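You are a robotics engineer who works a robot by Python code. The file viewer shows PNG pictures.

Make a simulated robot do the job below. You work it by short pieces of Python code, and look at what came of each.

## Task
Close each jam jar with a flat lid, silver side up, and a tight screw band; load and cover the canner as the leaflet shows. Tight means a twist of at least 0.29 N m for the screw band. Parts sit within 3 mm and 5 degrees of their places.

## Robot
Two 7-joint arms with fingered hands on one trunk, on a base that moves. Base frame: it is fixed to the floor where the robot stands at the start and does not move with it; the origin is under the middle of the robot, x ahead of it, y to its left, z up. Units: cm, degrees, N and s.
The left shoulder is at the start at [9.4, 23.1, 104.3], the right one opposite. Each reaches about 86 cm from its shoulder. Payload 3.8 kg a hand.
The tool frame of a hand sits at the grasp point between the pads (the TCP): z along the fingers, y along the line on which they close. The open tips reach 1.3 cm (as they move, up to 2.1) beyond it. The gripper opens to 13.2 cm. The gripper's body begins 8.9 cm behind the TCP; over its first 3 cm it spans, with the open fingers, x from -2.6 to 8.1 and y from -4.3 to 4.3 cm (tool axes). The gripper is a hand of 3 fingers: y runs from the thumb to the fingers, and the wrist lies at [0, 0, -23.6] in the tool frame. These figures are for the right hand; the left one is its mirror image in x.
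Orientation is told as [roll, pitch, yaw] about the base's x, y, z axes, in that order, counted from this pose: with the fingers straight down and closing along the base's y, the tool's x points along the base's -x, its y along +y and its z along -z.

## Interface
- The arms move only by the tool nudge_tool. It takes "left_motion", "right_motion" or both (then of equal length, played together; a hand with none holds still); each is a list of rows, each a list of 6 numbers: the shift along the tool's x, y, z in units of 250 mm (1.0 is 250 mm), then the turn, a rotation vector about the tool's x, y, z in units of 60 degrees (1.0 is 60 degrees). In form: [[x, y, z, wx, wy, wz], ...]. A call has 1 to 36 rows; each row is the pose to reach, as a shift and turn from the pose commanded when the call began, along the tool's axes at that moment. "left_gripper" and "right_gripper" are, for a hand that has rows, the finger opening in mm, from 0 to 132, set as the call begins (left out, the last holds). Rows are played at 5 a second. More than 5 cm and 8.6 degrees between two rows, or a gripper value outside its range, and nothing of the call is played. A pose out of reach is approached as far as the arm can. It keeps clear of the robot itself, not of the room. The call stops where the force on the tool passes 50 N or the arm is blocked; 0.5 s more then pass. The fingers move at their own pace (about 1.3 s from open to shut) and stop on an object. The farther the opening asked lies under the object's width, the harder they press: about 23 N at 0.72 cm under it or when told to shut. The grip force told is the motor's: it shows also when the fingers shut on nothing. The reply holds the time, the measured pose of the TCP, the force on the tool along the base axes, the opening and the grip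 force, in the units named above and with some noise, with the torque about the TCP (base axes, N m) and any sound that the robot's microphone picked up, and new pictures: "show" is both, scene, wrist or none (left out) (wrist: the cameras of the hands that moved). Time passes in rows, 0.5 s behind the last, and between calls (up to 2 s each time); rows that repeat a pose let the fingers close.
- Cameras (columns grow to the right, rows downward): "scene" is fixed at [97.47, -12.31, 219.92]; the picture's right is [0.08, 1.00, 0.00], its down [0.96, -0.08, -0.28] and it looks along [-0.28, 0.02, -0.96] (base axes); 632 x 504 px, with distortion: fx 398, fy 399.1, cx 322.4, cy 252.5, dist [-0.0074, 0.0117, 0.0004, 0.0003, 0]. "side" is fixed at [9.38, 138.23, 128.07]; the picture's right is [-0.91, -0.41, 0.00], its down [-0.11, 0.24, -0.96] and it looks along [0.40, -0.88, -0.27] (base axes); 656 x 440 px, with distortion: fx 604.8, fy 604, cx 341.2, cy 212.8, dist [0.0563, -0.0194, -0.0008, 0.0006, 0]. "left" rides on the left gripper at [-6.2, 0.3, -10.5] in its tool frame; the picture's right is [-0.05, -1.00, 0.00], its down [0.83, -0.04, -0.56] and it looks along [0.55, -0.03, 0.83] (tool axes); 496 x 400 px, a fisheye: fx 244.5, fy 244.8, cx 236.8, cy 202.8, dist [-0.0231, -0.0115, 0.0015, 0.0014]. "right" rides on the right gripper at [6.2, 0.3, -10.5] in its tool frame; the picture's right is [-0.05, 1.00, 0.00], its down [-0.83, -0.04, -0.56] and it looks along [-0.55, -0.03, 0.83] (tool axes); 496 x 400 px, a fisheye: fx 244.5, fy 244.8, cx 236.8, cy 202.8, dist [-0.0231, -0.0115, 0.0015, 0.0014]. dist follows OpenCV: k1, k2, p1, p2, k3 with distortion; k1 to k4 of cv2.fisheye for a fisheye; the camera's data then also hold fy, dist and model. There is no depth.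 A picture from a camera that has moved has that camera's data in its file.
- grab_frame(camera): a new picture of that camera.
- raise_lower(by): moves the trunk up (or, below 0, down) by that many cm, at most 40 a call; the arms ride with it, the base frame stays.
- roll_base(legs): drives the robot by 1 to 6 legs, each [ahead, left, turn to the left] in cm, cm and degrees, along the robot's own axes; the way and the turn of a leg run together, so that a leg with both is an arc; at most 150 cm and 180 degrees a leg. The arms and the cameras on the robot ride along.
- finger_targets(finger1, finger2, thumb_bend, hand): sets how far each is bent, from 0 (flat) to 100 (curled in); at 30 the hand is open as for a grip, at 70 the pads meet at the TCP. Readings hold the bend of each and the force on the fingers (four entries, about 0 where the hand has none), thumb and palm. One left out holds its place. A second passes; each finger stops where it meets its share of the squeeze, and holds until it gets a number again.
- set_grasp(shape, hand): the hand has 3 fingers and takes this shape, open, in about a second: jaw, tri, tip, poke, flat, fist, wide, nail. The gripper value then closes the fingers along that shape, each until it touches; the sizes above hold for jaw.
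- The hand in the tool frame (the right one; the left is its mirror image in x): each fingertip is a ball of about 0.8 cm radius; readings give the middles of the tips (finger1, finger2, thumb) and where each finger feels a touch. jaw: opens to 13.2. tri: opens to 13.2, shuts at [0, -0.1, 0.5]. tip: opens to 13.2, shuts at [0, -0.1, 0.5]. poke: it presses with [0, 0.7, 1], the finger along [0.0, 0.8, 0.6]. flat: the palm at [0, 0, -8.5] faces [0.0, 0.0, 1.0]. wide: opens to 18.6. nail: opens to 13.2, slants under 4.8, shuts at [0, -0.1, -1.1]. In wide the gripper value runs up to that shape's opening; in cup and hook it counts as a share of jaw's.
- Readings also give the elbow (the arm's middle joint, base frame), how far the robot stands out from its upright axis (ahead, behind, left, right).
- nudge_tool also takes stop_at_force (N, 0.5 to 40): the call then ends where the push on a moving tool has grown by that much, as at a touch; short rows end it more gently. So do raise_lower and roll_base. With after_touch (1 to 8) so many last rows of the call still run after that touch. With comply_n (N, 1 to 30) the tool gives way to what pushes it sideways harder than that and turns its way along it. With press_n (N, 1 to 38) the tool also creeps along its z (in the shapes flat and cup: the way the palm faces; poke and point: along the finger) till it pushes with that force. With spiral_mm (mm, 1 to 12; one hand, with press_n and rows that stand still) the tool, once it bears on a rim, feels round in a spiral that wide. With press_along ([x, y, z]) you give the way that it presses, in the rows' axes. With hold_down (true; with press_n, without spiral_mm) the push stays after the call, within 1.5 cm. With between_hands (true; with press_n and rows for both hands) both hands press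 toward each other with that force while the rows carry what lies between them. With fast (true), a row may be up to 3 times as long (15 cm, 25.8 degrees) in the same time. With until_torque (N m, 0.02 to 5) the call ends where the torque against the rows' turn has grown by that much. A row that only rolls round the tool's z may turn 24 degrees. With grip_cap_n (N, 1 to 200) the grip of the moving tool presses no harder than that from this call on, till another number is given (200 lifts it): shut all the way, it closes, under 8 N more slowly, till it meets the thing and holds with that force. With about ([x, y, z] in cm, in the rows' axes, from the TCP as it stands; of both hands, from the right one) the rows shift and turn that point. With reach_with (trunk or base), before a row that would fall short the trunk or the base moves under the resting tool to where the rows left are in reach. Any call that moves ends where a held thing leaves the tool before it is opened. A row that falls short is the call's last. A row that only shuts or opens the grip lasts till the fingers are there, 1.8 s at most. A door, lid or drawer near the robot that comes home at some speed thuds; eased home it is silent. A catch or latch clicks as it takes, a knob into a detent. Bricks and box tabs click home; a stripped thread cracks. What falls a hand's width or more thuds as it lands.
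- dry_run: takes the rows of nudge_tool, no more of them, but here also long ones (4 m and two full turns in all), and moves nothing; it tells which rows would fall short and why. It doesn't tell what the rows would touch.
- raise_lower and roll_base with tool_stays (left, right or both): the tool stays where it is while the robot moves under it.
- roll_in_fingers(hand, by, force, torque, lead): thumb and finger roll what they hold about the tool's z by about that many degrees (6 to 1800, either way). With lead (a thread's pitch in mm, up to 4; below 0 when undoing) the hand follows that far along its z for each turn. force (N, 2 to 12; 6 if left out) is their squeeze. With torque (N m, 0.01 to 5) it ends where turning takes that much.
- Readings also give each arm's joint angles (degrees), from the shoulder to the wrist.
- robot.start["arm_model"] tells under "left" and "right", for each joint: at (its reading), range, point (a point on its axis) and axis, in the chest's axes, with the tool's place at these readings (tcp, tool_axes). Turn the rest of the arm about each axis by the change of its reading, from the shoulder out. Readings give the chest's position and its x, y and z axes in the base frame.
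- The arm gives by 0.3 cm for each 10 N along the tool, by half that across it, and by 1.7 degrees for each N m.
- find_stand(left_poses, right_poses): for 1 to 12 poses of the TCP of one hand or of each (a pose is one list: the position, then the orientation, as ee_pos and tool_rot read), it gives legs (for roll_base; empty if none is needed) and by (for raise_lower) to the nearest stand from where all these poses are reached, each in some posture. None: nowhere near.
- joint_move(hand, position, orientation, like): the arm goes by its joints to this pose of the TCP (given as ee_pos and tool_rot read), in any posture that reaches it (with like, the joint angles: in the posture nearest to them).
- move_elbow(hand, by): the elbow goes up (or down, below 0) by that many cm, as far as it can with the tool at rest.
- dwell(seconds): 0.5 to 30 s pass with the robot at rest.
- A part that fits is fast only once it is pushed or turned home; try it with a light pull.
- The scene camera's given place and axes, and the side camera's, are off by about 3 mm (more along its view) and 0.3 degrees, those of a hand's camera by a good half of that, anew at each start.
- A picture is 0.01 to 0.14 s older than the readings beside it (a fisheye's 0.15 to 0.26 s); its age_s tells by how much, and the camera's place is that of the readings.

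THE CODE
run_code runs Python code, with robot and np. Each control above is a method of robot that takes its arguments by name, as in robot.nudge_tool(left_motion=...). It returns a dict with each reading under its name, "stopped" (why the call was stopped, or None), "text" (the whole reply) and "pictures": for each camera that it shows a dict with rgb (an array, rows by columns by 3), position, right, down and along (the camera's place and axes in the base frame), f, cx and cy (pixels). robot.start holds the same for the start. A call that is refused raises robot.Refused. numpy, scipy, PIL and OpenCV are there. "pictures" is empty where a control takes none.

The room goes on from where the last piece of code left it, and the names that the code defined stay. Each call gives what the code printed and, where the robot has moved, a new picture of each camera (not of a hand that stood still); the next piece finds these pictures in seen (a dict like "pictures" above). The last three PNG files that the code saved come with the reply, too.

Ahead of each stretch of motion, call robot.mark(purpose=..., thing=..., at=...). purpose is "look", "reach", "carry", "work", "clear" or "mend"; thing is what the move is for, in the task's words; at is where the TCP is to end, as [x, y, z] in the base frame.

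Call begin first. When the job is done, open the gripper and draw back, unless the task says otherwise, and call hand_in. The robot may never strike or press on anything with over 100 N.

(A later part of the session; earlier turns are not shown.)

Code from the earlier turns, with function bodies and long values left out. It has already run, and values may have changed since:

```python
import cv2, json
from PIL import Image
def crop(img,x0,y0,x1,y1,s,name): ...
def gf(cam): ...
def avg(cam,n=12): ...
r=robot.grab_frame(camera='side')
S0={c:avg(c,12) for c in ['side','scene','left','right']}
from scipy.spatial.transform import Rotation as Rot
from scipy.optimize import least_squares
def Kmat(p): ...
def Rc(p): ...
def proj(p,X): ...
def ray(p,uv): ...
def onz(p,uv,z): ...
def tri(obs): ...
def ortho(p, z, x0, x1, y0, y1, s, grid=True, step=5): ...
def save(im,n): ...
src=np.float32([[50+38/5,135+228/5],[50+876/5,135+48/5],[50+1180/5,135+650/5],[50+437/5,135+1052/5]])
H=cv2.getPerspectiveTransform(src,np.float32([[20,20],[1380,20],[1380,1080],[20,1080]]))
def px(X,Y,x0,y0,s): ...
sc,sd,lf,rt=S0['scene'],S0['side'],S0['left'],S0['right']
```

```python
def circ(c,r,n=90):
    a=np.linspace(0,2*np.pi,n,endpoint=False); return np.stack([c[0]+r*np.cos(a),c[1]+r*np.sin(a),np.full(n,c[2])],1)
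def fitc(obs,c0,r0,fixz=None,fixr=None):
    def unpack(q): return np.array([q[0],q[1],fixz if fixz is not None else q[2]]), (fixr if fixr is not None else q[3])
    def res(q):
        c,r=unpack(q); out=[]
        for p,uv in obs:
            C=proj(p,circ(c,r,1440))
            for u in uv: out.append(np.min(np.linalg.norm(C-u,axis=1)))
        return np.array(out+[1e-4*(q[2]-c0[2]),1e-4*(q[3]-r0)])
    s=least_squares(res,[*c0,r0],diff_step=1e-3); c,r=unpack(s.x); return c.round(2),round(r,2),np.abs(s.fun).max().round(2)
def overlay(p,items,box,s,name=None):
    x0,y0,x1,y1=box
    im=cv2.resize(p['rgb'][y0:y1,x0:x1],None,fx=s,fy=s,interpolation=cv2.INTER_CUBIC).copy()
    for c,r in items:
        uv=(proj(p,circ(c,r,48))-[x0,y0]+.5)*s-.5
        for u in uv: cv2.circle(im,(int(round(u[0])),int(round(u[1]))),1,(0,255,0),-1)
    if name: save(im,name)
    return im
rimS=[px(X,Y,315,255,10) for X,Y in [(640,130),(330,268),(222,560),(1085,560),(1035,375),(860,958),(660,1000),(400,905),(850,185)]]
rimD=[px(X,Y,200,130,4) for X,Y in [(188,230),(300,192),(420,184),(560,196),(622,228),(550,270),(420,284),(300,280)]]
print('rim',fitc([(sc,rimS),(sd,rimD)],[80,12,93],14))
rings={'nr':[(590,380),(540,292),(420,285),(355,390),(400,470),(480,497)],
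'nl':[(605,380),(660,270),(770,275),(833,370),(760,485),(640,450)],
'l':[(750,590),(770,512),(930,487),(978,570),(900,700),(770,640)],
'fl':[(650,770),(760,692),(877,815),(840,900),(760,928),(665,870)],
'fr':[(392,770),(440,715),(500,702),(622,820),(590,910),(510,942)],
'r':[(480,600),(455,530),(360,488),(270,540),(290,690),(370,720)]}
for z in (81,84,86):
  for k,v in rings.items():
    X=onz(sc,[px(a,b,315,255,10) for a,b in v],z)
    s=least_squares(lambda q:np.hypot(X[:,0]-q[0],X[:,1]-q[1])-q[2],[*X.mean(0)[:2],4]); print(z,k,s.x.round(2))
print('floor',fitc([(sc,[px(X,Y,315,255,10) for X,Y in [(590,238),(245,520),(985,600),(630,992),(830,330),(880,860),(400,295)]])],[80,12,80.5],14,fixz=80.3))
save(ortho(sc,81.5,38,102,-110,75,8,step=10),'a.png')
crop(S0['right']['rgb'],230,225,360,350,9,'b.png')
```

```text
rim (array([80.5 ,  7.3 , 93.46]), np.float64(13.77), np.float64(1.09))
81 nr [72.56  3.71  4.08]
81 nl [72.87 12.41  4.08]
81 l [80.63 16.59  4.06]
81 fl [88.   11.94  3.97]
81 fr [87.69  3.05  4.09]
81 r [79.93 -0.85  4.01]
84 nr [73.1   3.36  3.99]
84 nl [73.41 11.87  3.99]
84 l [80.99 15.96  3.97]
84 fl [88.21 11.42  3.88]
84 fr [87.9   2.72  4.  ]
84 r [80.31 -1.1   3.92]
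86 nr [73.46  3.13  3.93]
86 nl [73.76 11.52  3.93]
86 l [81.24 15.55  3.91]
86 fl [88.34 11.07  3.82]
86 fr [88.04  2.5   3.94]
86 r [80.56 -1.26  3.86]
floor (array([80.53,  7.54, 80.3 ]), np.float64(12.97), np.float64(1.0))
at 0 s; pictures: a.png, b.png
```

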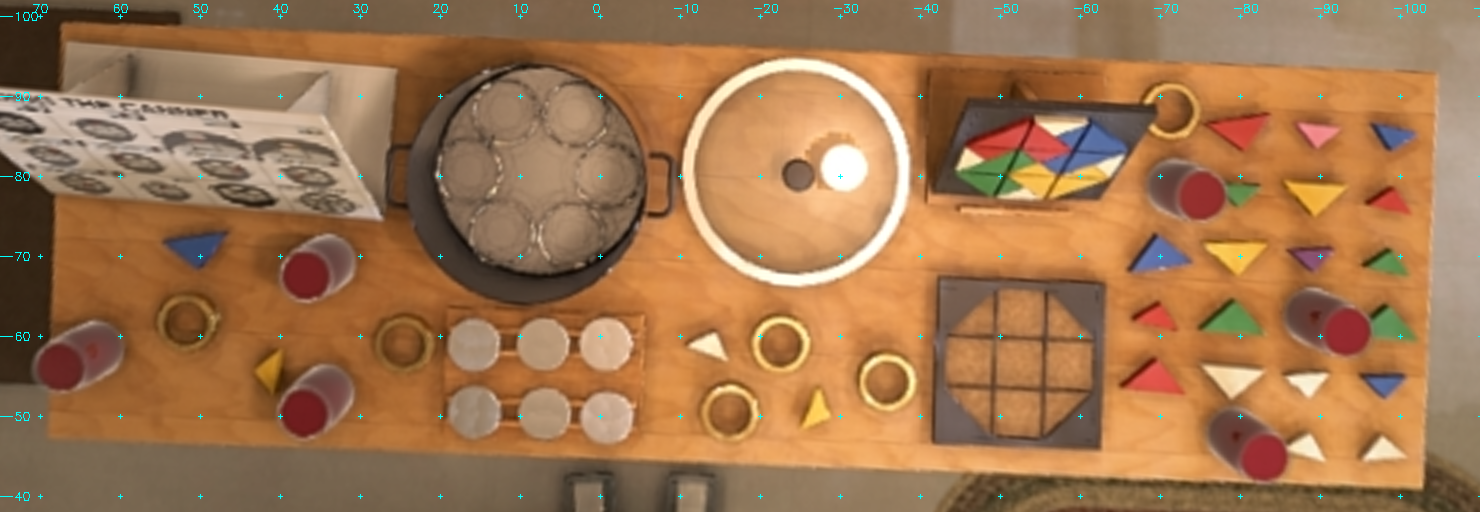

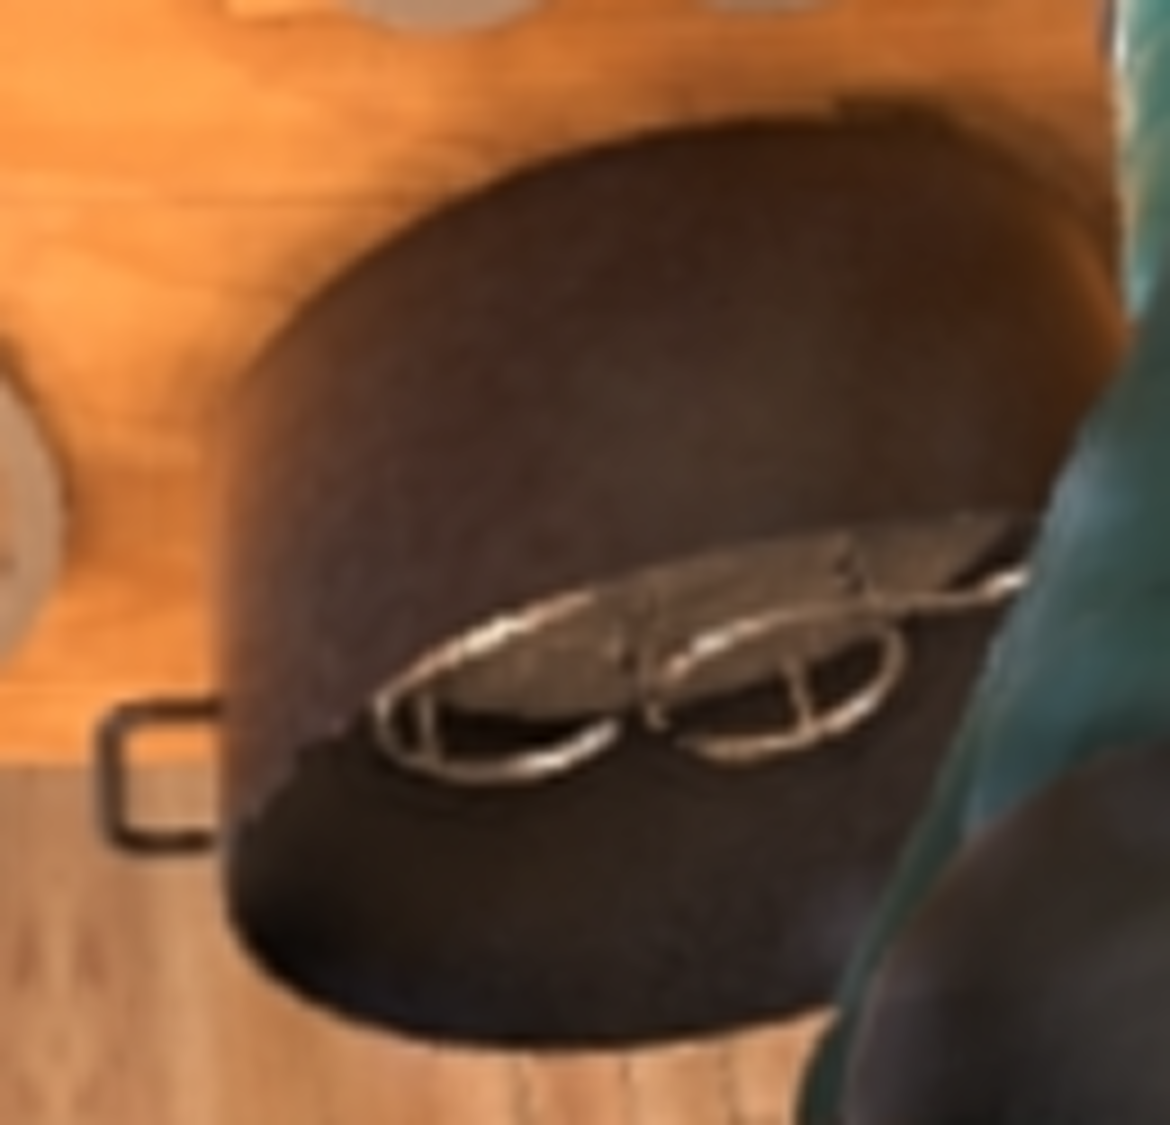

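```python
R0=np.diag([-1.,1,-1])
def rpy2R(r): return Rot.from_euler('xyz',r,degrees=True).as_matrix()@R0
def R2rpy(R): return Rot.from_matrix(R@R0.T).as_euler('xyz',degrees=True)
def down(yaw): return rpy2R([0,0,yaw])
def sideR(az,pitch,hand='right'):
    a,p=np.radians(az),np.radians(pitch)
    z=np.array([np.cos(a)*np.cos(p),np.sin(a)*np.cos(p),-np.sin(p)])
    up=np.array([np.cos(a)*np.sin(p),np.sin(a)*np.sin(p),np.cos(p)])
    x=up if hand=='right' else -up
    return np.stack([x,np.cross(z,x),z],1)
AM=robot.start['arm_model']
def fk(h,q,full=False):
    m=AM[h]; T=np.eye(4); pts=[];axs=[]
    for i in range(7):
        a=np.array(m['axis'][i]); a=a/np.linalg.norm(a); p=np.array(m['point'][i])
        pts.append(T[:3,:3]@p+T[:3,3]); axs.append(T[:3,:3]@a)
        Ri=Rot.from_rotvec(a*np.radians(q[i]-m['at'][i])).as_matrix()
        Ti=np.eye(4); Ti[:3,:3]=Ri; Ti[:3,3]=p-Ri@p; T=T@Ti
    pos=T[:3,:3]@np.array(m['tcp'])+T[:3,3]; R=T[:3,:3]@np.array(m['tool_axes']).T
    return (pos,R,np.array(pts),np.array(axs)) if full else (pos,R)
st=robot.start
Cp=np.array(st['chest position']); CR=np.array(st['chest axes']).T
for h in('left','right'):
    p,R,pts,ax=fk(h,st[h+'_joint angles'],True); print(Cp+CR@p,R2rpy(CR@R),(Cp+pts@CR.T).round(1))
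print(R2rpy(sideR(90,10)),R2rpy(sideR(60,10)))
r=robot.dry_run(left_motion=[[-0.3,0,0.5,0,0,0]]); print(r)
print(robot.find_stand(left_poses=[[88.2,11.4,104,0,0,0],[87.9,2.7,104,0,0,0],[58.2,63.5,88,0,0,0],[49.7,-.6,82,0,0,0],[64,-35,88,0,0,0]]))
print(robot.find_stand(left_poses=[[88.2,11.4,104,0,0,0],[87.9,2.7,104,0,0,0]]))
print(robot.find_stand(right_poses=[[88,-71,81,0,0,0]]))
crop(S0['side']['rgb'],360,0,656,440,3,'a.png')
crop(S0['scene']['rgb'],200,35,520,230,4,'b.png')
crop(S0['side']['rgb'],360,0,460,160,7,'c.png')
```

```text
[ 46.67206524  25.74272706 111.43640262] [ 0.12693283  0.01172362 -0.05047444] [[  6.8  17.3 101.5]
 [  9.5  23.  104.2]
 [ 14.4  29.9 108.9]
 [ 27.6  43.9 121. ]
 [ 34.7  39.6 126.5]
 [ 46.7  25.7 135.1]
 [ 46.7  25.7 129.6]]
[ 36.41816588  -7.79288587 109.25112715] [ 0.02748498 -0.12054887 -0.08379092] [[  6.8 -17.5 101.5]
 [  9.7 -23.3 103.8]
 [ 17.6 -27.3 107.7]
 [ 36.4 -34.1 118.6]
 [ 38.1 -26.  124.3]
 [ 36.4  -7.8 132.9]
 [ 36.4  -7.8 127.4]]
[ 2.54444375e-14  8.00000000e+01 -9.00000000e+01] [   0.   80. -120.]
{'stopped': None, 'text': 'every row is in reach\nleft fingertips at the last pose, as now bent (base frame): [[55.4, 33.2, 98.5], [53.0, 33.2, 98.5], [54.2, 18.3, 98.6]]', 'every row is in reach': '', 'left fingertips at the last pose, as now bent (base frame)': [[55.4, 33.2, 98.5], [53.0, 33.2, 98.5], [54.2, 18.3, 98.6]], 'pictures': {}}
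{'stopped': None, 'text': 'legs: [[22.5, 30.0, 0.0], [0.0, 0.0, -90.0]]\nby: 0.0', 'legs': [[22.5, 30.0, 0.0], [0.0, 0.0, -90.0]], 'by': 0.0, 'pictures': {}}
{'stopped': None, 'text': 'legs: [[30.0, -7.5, 0.0], [0.0, 0.0, -15.0]]\nby: 0.0', 'legs': [[30.0, -7.5, 0.0], [0.0, 0.0, -15.0]], 'by': 0.0, 'pictures': {}}
{'stopped': None, 'text': 'legs: [[37.5, -30.0, 0.0]]\nby: 10.0', 'legs': [[37.5, -30.0, 0.0]], 'by': 10.0, 'pictures': {}}
at 0 s; pictures: scene, side, a.png, b.png, c.png
```

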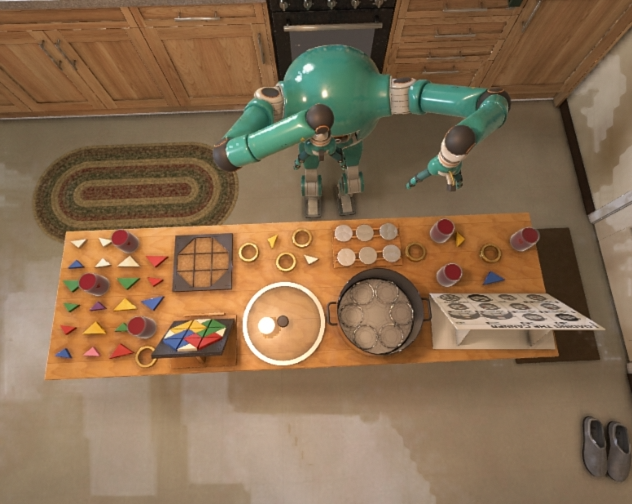

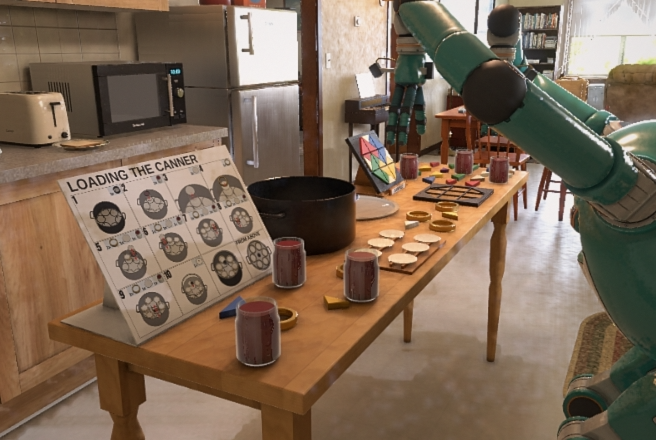

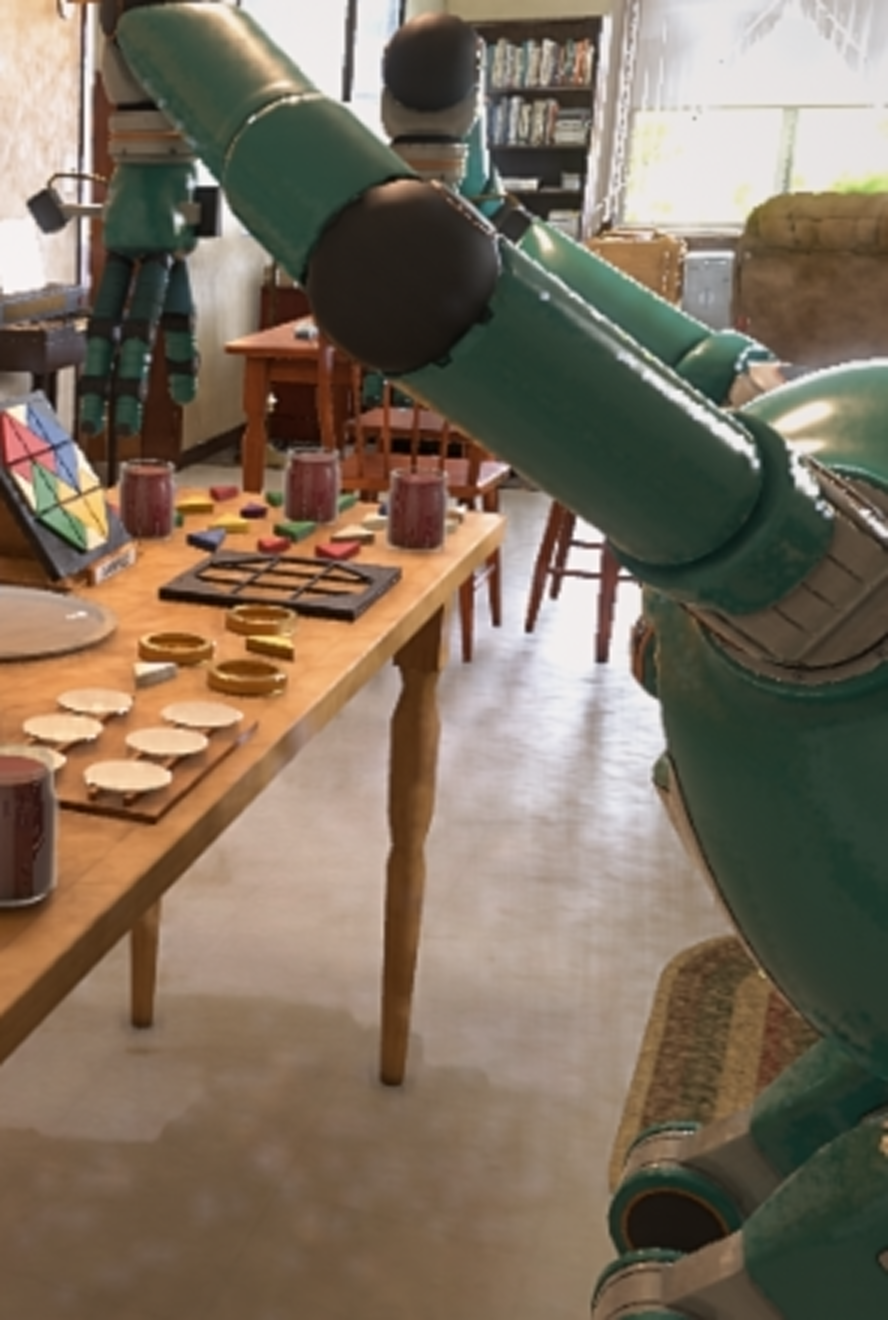

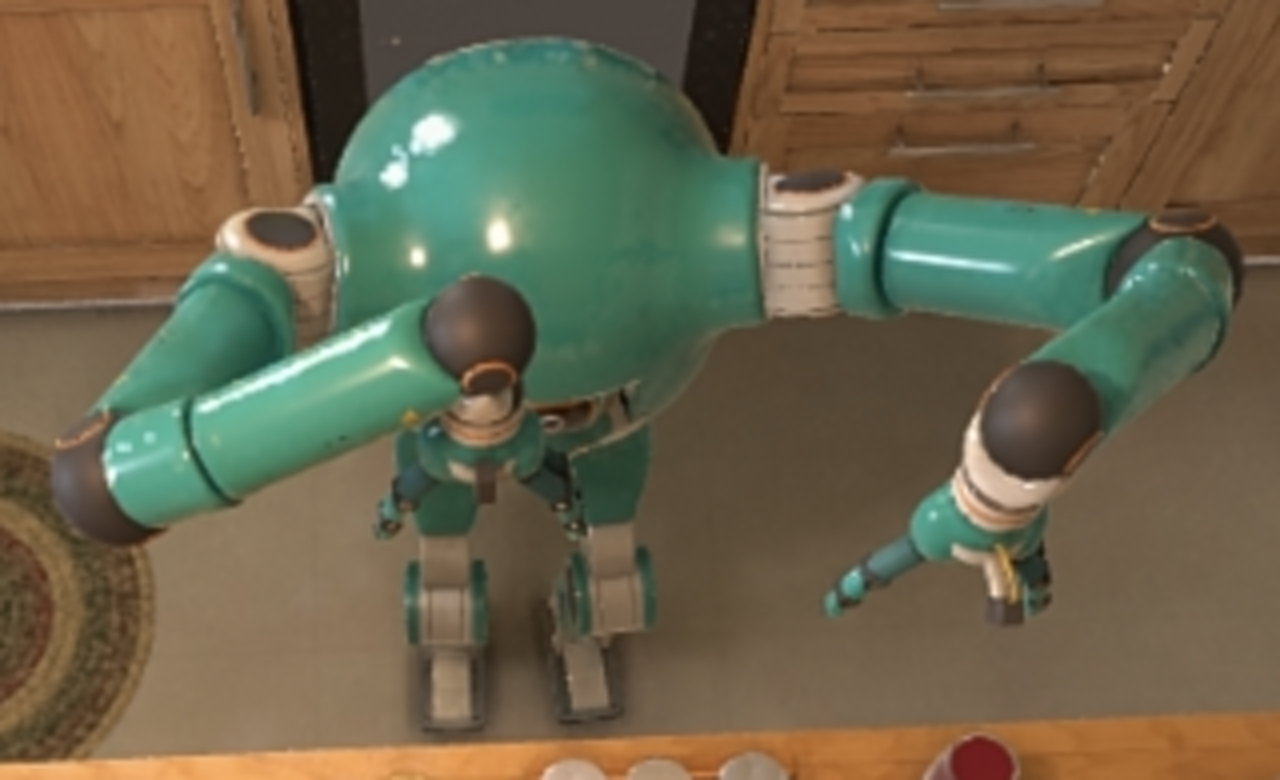

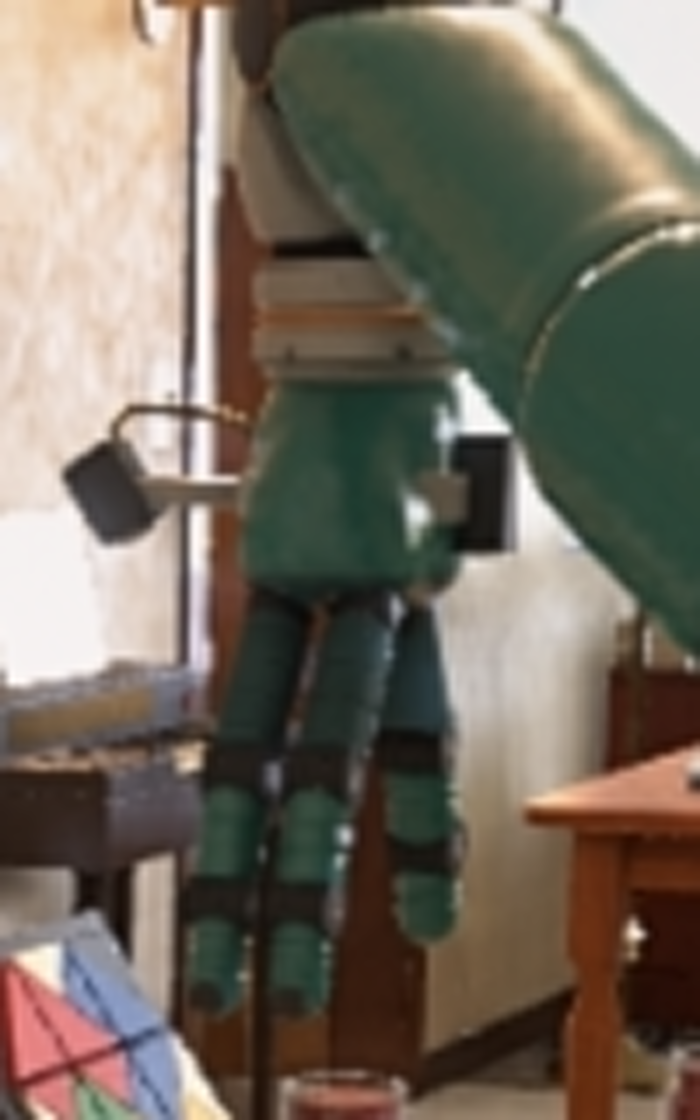

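```python
def fkf(h,q):
    m=AMn[h]; R=np.eye(3); t=np.zeros(3); pts=np.zeros((7,3)); axs=np.zeros((7,3))
    for i in range(7):
        a=m['axis'][i]; p=m['point'][i]
        pts[i]=R@p+t; axs[i]=R@a
        th=np.radians(q[i]-m['at'][i]); K=m['K'][i]
        Ri=np.eye(3)+np.sin(th)*K+(1-np.cos(th))*m['K2'][i]
        t=t+R@(p-Ri@p); R=R@Ri
    return R@m['tcp']+t, R@m['tool'], pts, axs
AMn={}
for h in('left','right'):
    m=AM[h]; ax=np.array(m['axis']); ax/=np.linalg.norm(ax,axis=1,keepdims=True)
    K=[np.array([[0,-a[2],a[1]],[a[2],0,-a[0]],[-a[1],a[0],0]]) for a in ax]
    AMn[h]=dict(axis=ax,point=np.array(m['point']),at=np.array(m['at']),K=K,K2=[k@k for k in K],tcp=np.array(m['tcp']),tool=Rot.from_matrix(np.array(m['tool_axes']).T).as_matrix(),lo=np.array(m['range'])[:,0],hi=np.array(m['range'])[:,1])
def rv(R): return cv2.Rodrigues(R)[0].ravel()
def ik(h,P,R,chest,q0,free7=False,it=60,marg=2):
    Cp,CR=chest; p=CR.T@(np.array(P)-Cp); Rt=CR.T@R; m=AMn[h]; q=np.array(q0,float)
    lo=m['lo']+marg; hi=m['hi']-marg
    if free7: lo=lo.copy();hi=hi.copy();lo[6]=-1e3;hi[6]=1e3
    q=np.clip(q,lo,hi)
    for k in range(it):
        pp,RR,pts,axs=fkf(h,q)
        e=np.r_[p-pp,25*rv(Rt@RR.T)]
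        if np.linalg.norm(e)<0.02: break
        J=np.vstack([np.cross(axs,pp-pts).T,25*axs.T])
        n=np.linalg.norm(e); ee=e*min(1,6/n)
        act=np.ones(7,bool)
        for _ in range(4):
            Ja=J*act; dq=np.degrees(Ja.T@np.linalg.solve(Ja@Ja.T+1.0*np.eye(6),ee))
            bad=((q+dq>hi)&(q>=hi-1e-6))|((q+dq<lo)&(q<=lo+1e-6))
            if not (bad&act).any(): break
            act&=~bad
        q=np.clip(q+dq,lo,hi)
    return q,np.linalg.norm(e),Cp+pts@CR.T
def chest_at(bx,by,hd,c0=None):
    c0=c0 or (Cp,CR); Rz=Rot.from_euler('z',hd,degrees=True).as_matrix()
    return (np.array([bx,by,0])+Rz@c0[0],Rz@c0[1])
ch=chest_at(0,0,0)
for z in (82,90,96,104):
    print('z',z)
    for dx in range(65,-5,-5):
        s=''
        for dy in range(60,-65,-5):
            ok=False
            for q0 in (AMn['left']['at'],[110,60,-60,90,-50,90,0],[140,20,-20,40,-20,100,0]):
                q,e,pts=ik('left',[9.4+dx,23.1+dy,z],down(0),ch,q0,True,40)
                if e<0.1: ok=True;break
            s+='#' if ok else '.'
        print('%3d %s'%(dx,s))
```

```text
z 82
 65 .........................
 60 .........#######.........
 55 ......#############......
 50 .....###############.....
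 45 ....#################....
 40 ...###################...
 35 ..#####################..
 30 .######################..
 25 .###########.###########.
 20 .#########......########.
 15 #####...#........#######.
 10 ####...#.........#######.
  5 ###....#.........#######.
  0 #####.#...........#####..
z 90
 65 .........................
 60 .........#######.........
 55 .......###########.......
 50 .....###############.....
 45 ....#################....
 40 ...###################...
 35 ..#####################..
 30 ..#####################..
 25 .#######################.
 20 .#########.#...#########.
 15 #####...........########.
 10 ###..............#######.
  5 ###..............#######.
  0 ###..............#######.
z 96
 65 .........................
 60 ...........###...........
 55 .......###########.......
 50 ......#############......
 45 ....#################....
 40 ...###################...
 35 ...###################...
 30 ..#####################..
 25 .#######################.
 20 .#######################.
 15 .#########.....#########.
 10 .##.............########.
  5 ##..............########.
  0 ##..............########.
z 104
 65 .........................
 60 .........................
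 55 .........#######.........
 50 .......###########.......
 45 .....###############.....
 40 ....#################....
 35 ...###..##############...
 30 ...#####..############...
 25 ..#####################..
 20 ..#####################..
 15 .#######################.
 10 .###......##############.
  5 .##........#..##########.
  0 .#.......##.#.#########..
at 0 s; pictures: none, as the robot has not moved
```

```python
from scipy.ndimage import map_coordinates, gaussian_filter1d
def feat(p,kind):
    im=p.get('rgbf'); im=p['rgb'].astype(np.float32) if im is None else im
    r,g,b=im[...,0],im[...,1],im[...,2]
    if kind=='lid': return b-0.35*r      # high inside
    if kind=='jam': return -(g+0.3*b)+0.25*r   # high inside
    if kind=='hole': return -(g-0.45*r)  # high inside the band's hole
    if kind=='band': return (g-0.45*r)
    if kind=='dark': return -(r+g+b)/3
    if kind=='bright': return (r+g+b)/3
def edges(p,c,r,kind,w=3.0,n=48,sel=None,thr=3):
    F=feat(p,kind); C=circ(c,r,n); U=proj(p,C); U2=proj(p,circ(c,r*1.02,n))
    Tn=np.roll(U,-1,0)-np.roll(U,1,0); N=np.stack([Tn[:,1],-Tn[:,0]],1); N/=np.linalg.norm(N,axis=1,keepdims=True)
    N*=np.sign(np.sum(N*(U2-U),1))[:,None]
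    ts=np.arange(-w-1.5,w+1.51,0.1); out=[]
    for i in range(n):
        if sel is not None and not sel(i*360/n): continue
        Q=U[i]+ts[:,None]*N[i]
        if Q.min()<1 or Q[:,0].max()>F.shape[1]-2 or Q[:,1].max()>F.shape[0]-2: continue
        v=map_coordinates(F,[Q[:,1],Q[:,0]],order=1); d=-gaussian_filter1d(v,5,order=1)*10
        d=d[15:-15]; k=np.argmax(d)
        if 0<k<len(d)-1 and d[k]>thr: out.append(Q[k+15])
    return np.array(out).reshape(-1,2)
def cres(p,uv,c,r):
    X=onz(p,uv,c[2]); d=X[:,:2]-c[:2]; rr=np.linalg.norm(d,axis=1)
    Y=np.c_[c[:2]+d/rr[:,None]*r,np.full(len(d),c[2])]
    T=np.c_[-d[:,1],d[:,0],np.zeros(len(d))]/rr[:,None]
    u=proj(p,Y); t=proj(p,Y+0.01*T)-u; t/=np.linalg.norm(t,axis=1,keepdims=True)
    e=uv-u; return (e[:,0]*t[:,1]-e[:,1]*t[:,0])
def fit1(p,c,r,kind,fixr=False,w=3.0,sel=None,its=3,thr=3):
    c=np.array(c,float)
    for it in range(its):
        uv=edges(p,c,r,kind,w if it==0 else max(1.5,w/2),sel=sel,thr=thr)
        if len(uv)<8: return None
        r0=r
        s=least_squares(lambda q:np.r_[cres(p,uv,np.array([q[0],q[1],c[2]]),r0 if fixr else q[2]),0.01*(q[2]-r0)],[c[0],c[1],r],loss='cauchy',f_scale=0.3)
        c=np.array([s.x[0],s.x[1],c[2]]); r=r0 if fixr else s.x[2]
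    e=s.fun[:-1]; good=np.abs(e)<0.7
    return dict(c=c,r=r,uv=uv[good],n=int(good.sum()),rms=float(np.sqrt(np.mean(e[good]**2))))
LM={'n0':([49.7,-.65,81.6],'lid'),'n1':([50.2,7.2,81.6],'lid'),'n2':([50.5,16,81.6],'lid'),'f0':([59,-.5,81.6],'lid'),'f1':([58.9,7.1,81.6],'lid'),'f2':([59,15.8,81.6],'lid'),
'J1':([52.5,34.9,88.2],'jam'),'J2':([69,34.4,88.2],'jam'),'J3':([58.2,63.5,88.2],'jam')}
for k,(X,Y) in {'J4':(359,151),'J5':(231,327),'J6':(426,502)}.items(): LM[k]=(list(onz(sc,px(X,Y,30,200,4),88.2)[0]),'jam')
OBS=[]
for k,(c,kind) in LM.items():
    for cn,p in S0.items():
        if cn=='right' and k not in('n0','n1','f0','f1'): continue
        if cn=='left' and k not in('n0','n1','n2','f0','f1','f2','J1'): continue
        if cn=='side' and k in('J4','J5','J6','f2'): continue
        f=fit1(p,c,3.1 if kind=='lid' else 2.7,kind,w=4 if cn!='side' else 3)
        if f: print(k,cn,f['c'].round(2),round(f['r'],2),f['n'],round(f['rms'],2)); OBS.append((cn,p,k,f['uv']))
```

```text
n0 side [49.7  -1.89 81.6 ] 3.34 48 0.16
n0 scene [49.87 -0.85 81.6 ] 3.28 47 0.2
n0 left [49.99 -0.34 81.6 ] 3.33 48 0.19
n0 right [49.73 -0.54 81.6 ] 3.29 48 0.21
n1 side [50.21  6.03 81.6 ] 3.28 48 0.15
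n1 scene [50.37  6.91 81.6 ] 3.26 48 0.2
n1 left [50.44  7.52 81.6 ] 3.33 48 0.15
n1 right [50.2   7.24 81.6 ] 3.3 48 0.15
n2 side [50.41 14.99 81.6 ] 3.31 47 0.15
n2 scene [50.56 15.7  81.6 ] 3.29 48 0.19
n2 left [50.64 16.43 81.6 ] 3.32 48 0.12
f0 side [59.04 -1.75 81.6 ] 3.23 45 0.23
f0 scene [59.06 -0.7  81.6 ] 3.3 48 0.13
f0 left [59.26 -0.18 81.6 ] 3.33 48 0.12
f0 right [58.88 -0.44 81.6 ] 3.31 47 0.24
f1 side [58.97  6.25 81.6 ] 3.27 47 0.25
f1 scene [59.03  7.11 81.6 ] 3.28 48 0.14
f1 left [59.23  7.73 81.6 ] 3.33 48 0.13
f1 right [58.86  7.39 81.6 ] 3.31 45 0.18
f2 scene [58.96 15.75 81.6 ] 3.29 48 0.15
f2 left [59.14 16.46 81.6 ] 3.32 48 0.1
J1 side [52.21 34.9  88.2 ] 2.89 27 0.2
J1 scene [52.65 34.63 88.2 ] 2.73 48 0.19
J1 left [52.66 35.45 88.2 ] 2.88 44 0.32
J2 side [69.76 32.8  88.2 ] 2.66 48 0.2
J2 scene [69.02 34.39 88.2 ] 2.74 48 0.19
J3 side [58.27 63.42 88.2 ] 2.19 31 0.34
J3 scene [58.1  63.61 88.2 ] 2.71 48 0.23
J4 scene [ 47.33 -79.67  88.2 ] 2.69 47 0.33
J5 scene [ 62.3  -89.48  88.2 ] 2.7 48 0.3
J6 scene [ 78.47 -72.16  88.2 ] 2.73 44 0.27
at 0 s; pictures: none, as the robot has not moved
```

```python
ps=[gf('left') for i in range(6)]
for p in ps: print(p['position'],p['along'])
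print({k:v for k,v in ps[0].items() if k!='rgb'})
CAL={c:np.zeros(6) for c in('scene','side','left','right')}   # shift (cm) and turn (deg) in the camera's own axes
SIG={'scene':[.3,.3,.5,.3,.3,.3],'side':[.3,.3,.5,.3,.3,.3],'left':[.17,.17,.25,.18,.18,.18],'right':[.17,.17,.25,.18,.18,.18]}
def corr(p,cn,d=None):
    d=CAL[cn] if d is None else d
    A=Rot.from_matrix(Rc(p).T).as_matrix(); q=dict(p)
    q['position']=p['position']+A@d[:3]; B=A@Rot.from_rotvec(np.radians(d[3:])).as_matrix()
    q['right'],q['down'],q['along']=B[:,0],B[:,1],B[:,2]; return q
POS={k:np.array(v[0],float) for k,v in LM.items()}
KIND={k:v[1] for k,v in LM.items()}
ZK={'lid':81.6,'jam':88.2,'hole':81.4,'ring':84.0}; RK={'lid':3.3,'jam':2.72,'hole':2.8,'ring':3.95}
KNOWN=[]   # (name, xy or None, z or None, sigma)
def ba(verbose=True):
    names=sorted({o[2] for o in OBS}); kinds=sorted({KIND[n] for n in names}); cams=list(CAL)
    pics=[];
    for o in OBS:
        if o[0] in('left','right') and not any(o[1] is q for q in pics): pics.append(o[1])
    pid={id(q):i for i,q in enumerate(pics)}
    x0=np.r_[np.concatenate([CAL[c] for c in cams]),np.concatenate([POS[n][:2] for n in names]),np.concatenate([[ZK[k],RK[k]] for k in kinds]),np.zeros(6*len(pics))]
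    a=24; b=a+2*len(names); c_=b+2*len(kinds)
    from scipy.sparse import lil_matrix
    def res(x,sp=False):
        out=[];cache={};deps=[]
        for cn,p,n,uv in OBS:
            ci=cams.index(cn); d=x[6*ci:6*ci+6]; dep=list(range(6*ci,6*ci+6))
            if id(p) in pid: j=c_+6*pid[id(p)]; d=d+x[j:j+6]; dep+=list(range(j,j+6))
            if id(p) not in cache: cache[id(p)]=corr(p,cn,d)
            i=names.index(n); k=kinds.index(KIND[n]); dep+=[a+2*i,a+2*i+1,b+2*k,b+2*k+1]
            out.append(cres(cache[id(p)],uv,np.r_[x[a+2*i:a+2*i+2],x[b+2*k]],x[b+2*k+1])/(1.2 if cn!='side' else 2.0)); deps.append(dep)
        for i,cn in enumerate(cams): out.append(x[6*i:6*i+6]/SIG[cn]); deps.append(list(range(6*i,6*i+6)))
        for i,p in enumerate(pics):
            s=p.get('sig',1.0); j=c_+6*i; out.append(x[j:j+6]/(s*np.array([.05,.05,.05,.08,.08,.08]))); deps.append(list(range(j,j+6)))
        for n,xy,z,s in KNOWN:
            if n not in names: continue
            i=names.index(n); k=kinds.index(KIND[n])
            if xy is not None: out.append((x[a+2*i:a+2*i+2]-xy)/s); deps.append([a+2*i,a+2*i+1])
            if z is not None: out.append(np.array([(x[b+2*k]-z)/s])); deps.append([b+2*k])
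        for k,kn in enumerate(kinds): out.append(np.array([(x[b+2*k]-ZK[kn])/2,(x[b+2*k+1]-RK[kn])/0.5])); deps.append([b+2*k,b+2*k+1])
        if sp:
            M=lil_matrix((sum(len(o) for o in out),len(x)),dtype=int); r=0
            for o,dp in zip(out,deps):
                for j in dp: M[r:r+len(o),j]=1
                r+=len(o)
            return M
        return np.concatenate(out)
    from scipy.optimize._numdiff import approx_derivative, group_columns
    M=res(x0,True); G=group_columns(M); x=x0.copy()
    for it in range(5):
        r=res(x); J=approx_derivative(res,x,method='2-point',abs_step=1e-4,f0=r,sparsity=(M,G)).toarray()
        Hh=J.T@J; dx=-np.linalg.solve(Hh,J.T@r); x+=dx
        if np.abs(dx).max()<2e-3: break
    sd_=np.sqrt(np.diag(np.linalg.inv(Hh)))
    for i,cn in enumerate(cams): CAL[cn]=x[6*i:6*i+6].copy()
    for k,kn in enumerate(kinds): ZK[kn],RK[kn]=x[b+2*k],x[b+2*k+1]
    for i,n in enumerate(names): POS[n]=np.r_[x[a+2*i:a+2*i+2],ZK[KIND[n]]]
    if verbose:
        for cn in cams: print(cn,CAL[cn].round(2))
        for k,kn in enumerate(kinds): print(kn,'z %.2f+-%.2f r %.2f'%(ZK[kn],sd_[b+2*k],RK[kn]))
        print('; '.join('%s %s+-%.2f'%(n,POS[n][:2].round(2),sd_[a+2*i:a+2*i+2].max()) for i,n in enumerate(names)))
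        print('rms',np.sqrt(np.mean(res(x)**2)).round(3))
OBS=[o for o in OBS if not(o[0]=='side' and o[2] in('J1','J3')) and not (o[0]=='left' and o[2]=='J1')]
ba()
its=[(POS[k],RK[KIND[k]]) for k in POS]
overlay(corr(sd,'side'),its+[(np.r_[POS[k][:2],79.7],3.3) for k in('J1','J2','J3')]+[(np.r_[POS[k][:2],89.2],3.1) for k in('J1','J2','J3')],(220,225,450,375),6,'a.png')
overlay(corr(lf,'left'),its,(0,0,496,160),3,'b.png');
```

```text
[ 52.83  26.14 121.98] [-0.5539 -0.0288 -0.8322]
[ 52.83  26.14 121.98] [-0.5539 -0.0288 -0.8322]
[ 52.83  26.14 121.98] [-0.5539 -0.0288 -0.8322]
[ 52.83  26.14 121.98] [-0.5539 -0.0288 -0.8322]
[ 52.83  26.14 121.98] [-0.5539 -0.0288 -0.8322]
[ 52.83  26.14 121.98] [-0.5539 -0.0288 -0.8322]
{'position': array([ 52.83,  26.14, 121.98]), 'right': array([ 5.160e-02, -9.987e-01,  2.000e-04]), 'down': array([-0.831 , -0.0429,  0.5546]), 'along': array([-0.5539, -0.0288, -0.8322]), 'f': 244.5, 'cx': 236.8, 'cy': 202.8, 'fy': 244.8, 'dist': array([-0.0231, -0.0115,  0.0015,  0.0014]), 'model': 'fisheye', 'age_s': 0.185}
scene [ 0.09  0.02 -0.28  0.06  0.17  0.02]
side [-0.06  0.07 -0.07 -0.09 -0.17  0.05]
left [ 0.15  0.01  0.22 -0.05 -0.02  0.07]
right [ 0.1   0.06 -0.08 -0.07  0.11 -0.01]
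jam z 88.64+-0.24 r 2.72
lid z 81.70+-0.24 r 3.30
J1 [52.7  35.12]+-0.22; J2 [69.08 34.87]+-0.21; J3 [58.17 64.14]+-0.28; J4 [ 47.35 -79.  ]+-0.40; J5 [ 62.3  -88.76]+-0.43; J6 [ 78.42 -71.54]+-0.37; f0 [59.   -0.19]+-0.18; f1 [58.98  7.65]+-0.18; f2 [58.91 16.33]+-0.18; n0 [49.81 -0.33]+-0.17; n1 [50.27  7.47]+-0.17; n2 [50.47 16.3 ]+-0.17
rms 0.171
at 0 s; pictures: a.png, b.png
```

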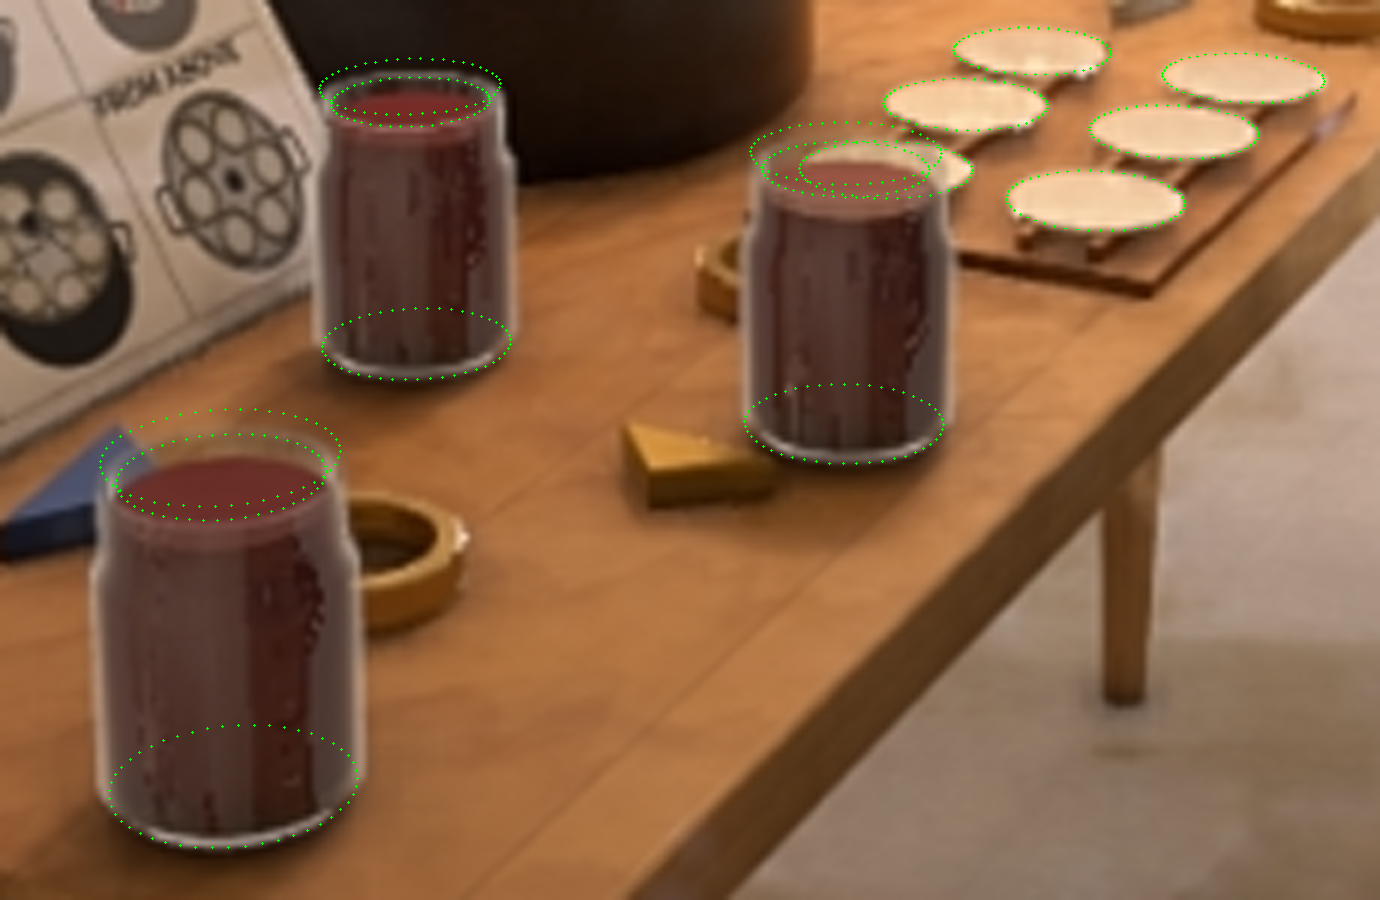

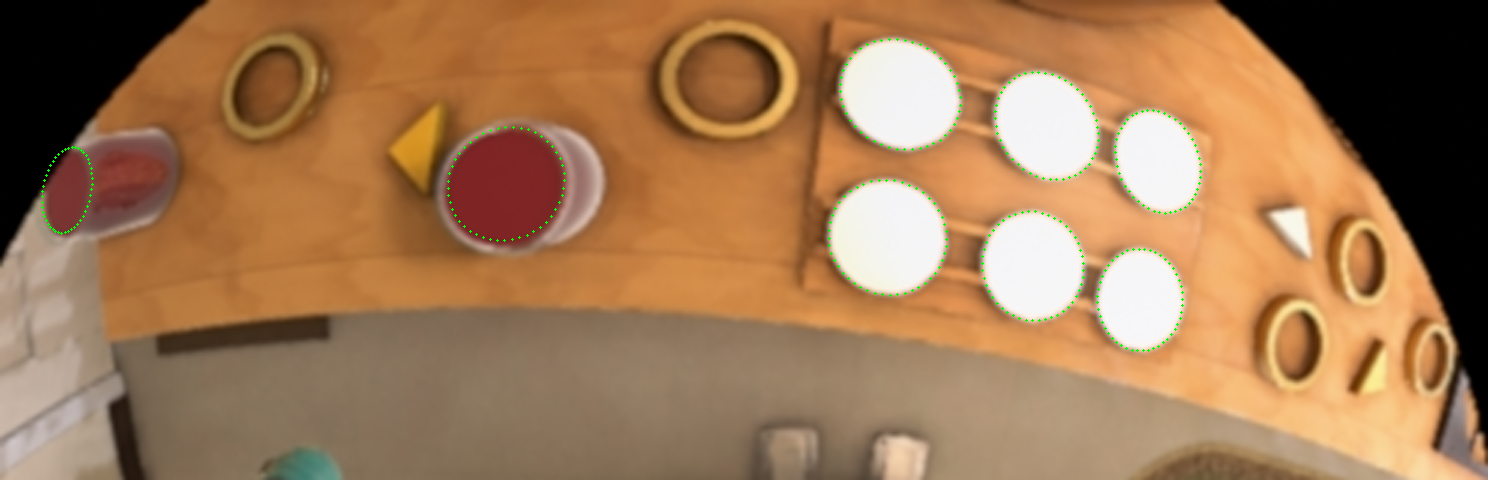

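```python
OBS=[o for o in OBS if not(o[0]=='side' and o[2]=='J2')]
KNOWN.append(('J1',None,88.1,0.1))
ba()
def tile(p,c,half,s):
    u=proj(p,c)[0]; x0=int(u[0]-half); y0=int(u[1]-half)
    im=cv2.copyMakeBorder(p['rgb'],200,200,200,200,0)[y0+200:y0+200+2*half,x0+200:x0+200+2*half]
    return cv2.resize(im,(s,s),interpolation=cv2.INTER_CUBIC)
B0={'B1':[59.2,24.5],'B2':[61.7,51.7],'B3':[50.5,-16.2],'B4':[59,-22.6],'B5':[54.3,-35.7],'B6':[88,-71.3]}
rows=[]
for p,hh in((sc,16),(sd,24),(lf,32),(rt,28)):
    rows.append(np.hstack([tile(p,b+[81],hh,240) for b in B0.values()]))
save(np.vstack(rows),'a.png')
```

```text
scene [ 0.09  0.01 -0.28  0.06  0.17 -0.  ]
side [-0.08  0.06 -0.07 -0.1  -0.17  0.04]
left [ 0.15  0.02  0.23 -0.05 -0.01  0.06]
right [ 0.1   0.06 -0.08 -0.07  0.11 -0.01]
jam z 88.10+-0.10 r 2.73
lid z 81.70+-0.25 r 3.30
J1 [52.5  35.31]+-0.25; J2 [68.95 35.06]+-0.25; J3 [57.99 64.46]+-0.31; J4 [ 47.17 -79.27]+-0.41; J5 [ 62.18 -89.08]+-0.43; J6 [ 78.36 -71.78]+-0.38; f0 [59.   -0.19]+-0.19; f1 [58.98  7.65]+-0.18; f2 [58.91 16.33]+-0.18; n0 [49.8  -0.33]+-0.17; n1 [50.27  7.46]+-0.17; n2 [50.46 16.3 ]+-0.17
rms 0.17
at 0 s; pictures: a.png
```

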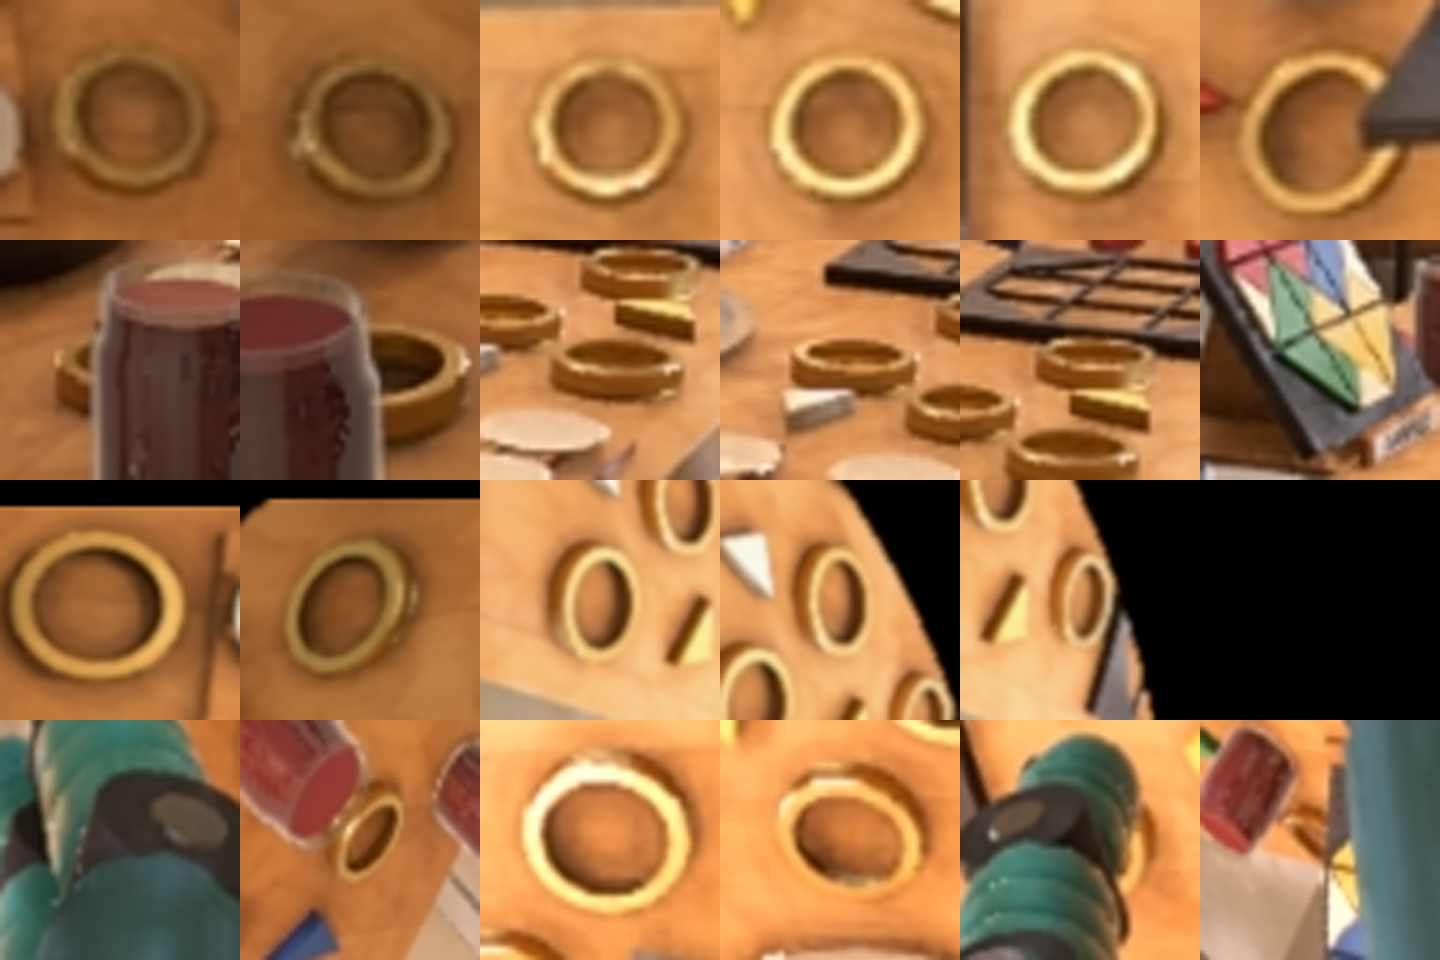

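```python
for k,b in B0.items():
    POS[k]=np.r_[b,81.3]; KIND[k]='hole'
ZK['hole']=81.3
for k in B0:
    for cn,p in S0.items():
        if cn=='side' or (cn=='right' and k not in('B3','B4')) or (cn=='left' and k not in('B1','B2','B3')): continue
        f=fit1(corr(p,cn),POS[k],2.75,'hole',w=2.0,thr=1.5,sel=(lambda a:not 40<a<140) if k=='B6' else None)
        if f: print(k,cn,f['c'].round(2),round(f['r'],2),f['n'],round(f['rms'],2)); OBS.append((cn,p,k,f['uv']))
ba()
def ov2(p,c,items,half,s):
    u=proj(p,c)[0]; x0=int(u[0]-half); y0=int(u[1]-half)
    im=tile(p,c,half,s).copy(); k=s/(2*half)
    for cc,r in items:
        for v in (proj(p,circ(cc,r,36))-[x0,y0]+.5)*k-.5: cv2.circle(im,(int(round(v[0])),int(round(v[1]))),1,(0,255,0),-1)
    return im
def bandit(k): c=POS[k]; return [(c,RK['hole']),(c,3.7),(np.r_[c[:2],79.7],3.7)]
save(np.vstack([np.hstack([ov2(corr(lf,'left'),POS['B1'],bandit('B1'),30,450),ov2(corr(rt,'right'),POS['B3'],bandit('B3'),28,450),ov2(corr(sd,'side'),POS['B3'],bandit('B3'),22,450)]),
np.hstack([ov2(corr(sd,'side'),np.r_[POS[j][:2],84.3],[(np.r_[POS[j][:2],88.7],3.2),(np.r_[POS[j][:2],86.6],3.5),(np.r_[POS[j][:2],80.2],3.5)],38,450) for j in('J1','J2','J3')])]),'a.png')
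```

```text
B1 scene [58.75 25.31 81.3 ] 2.76 48 0.13
B2 scene [61.48 52.63 81.3 ] 2.76 48 0.15
B2 left [61.44 52.69 81.3 ] 2.73 48 0.1
B3 scene [ 50.17 -15.7   81.3 ] 2.73 48 0.09
B3 left [ 50.21 -15.85  81.3 ] 2.68 48 0.11
B3 right [ 50.21 -15.82  81.3 ] 2.75 48 0.13
B4 scene [ 58.77 -22.09  81.3 ] 2.72 48 0.1
B4 right [ 58.82 -22.17  81.3 ] 2.76 43 0.21
B5 scene [ 54.07 -35.4   81.3 ] 2.71 48 0.08
B6 scene [ 88.1  -70.99  81.3 ] 2.76 35 0.09
scene [ 0.1   0.01 -0.33  0.06  0.16 -0.04]
side [-0.07  0.05 -0.06 -0.09 -0.16  0.04]
left [ 0.16  0.02  0.22 -0.04 -0.04  0.08]
right [ 0.11  0.05 -0.05 -0.07  0.13 -0.01]
hole z 81.40+-0.24 r 2.73
jam z 88.10+-0.10 r 2.73
lid z 81.72+-0.22 r 3.30
B1 [58.74 25.29]+-0.20; B2 [61.43 52.61]+-0.25; B3 [ 50.18 -15.74]+-0.18; B4 [ 58.77 -22.08]+-0.20; B5 [ 54.1  -35.39]+-0.25; B6 [ 88.14 -70.97]+-0.38; J1 [52.46 35.33]+-0.21; J2 [68.91 35.09]+-0.22; J3 [57.93 64.49]+-0.26; J4 [ 47.19 -79.31]+-0.35; J5 [ 62.22 -89.1 ]+-0.39; J6 [ 78.4  -71.79]+-0.33; f0 [58.98 -0.18]+-0.17; f1 [58.96  7.66]+-0.17; f2 [58.9  16.33]+-0.17; n0 [49.79 -0.32]+-0.17; n1 [50.26  7.47]+-0.16; n2 [50.46 16.31]+-0.16
rms 0.161
at 0 s; pictures: a.png
```

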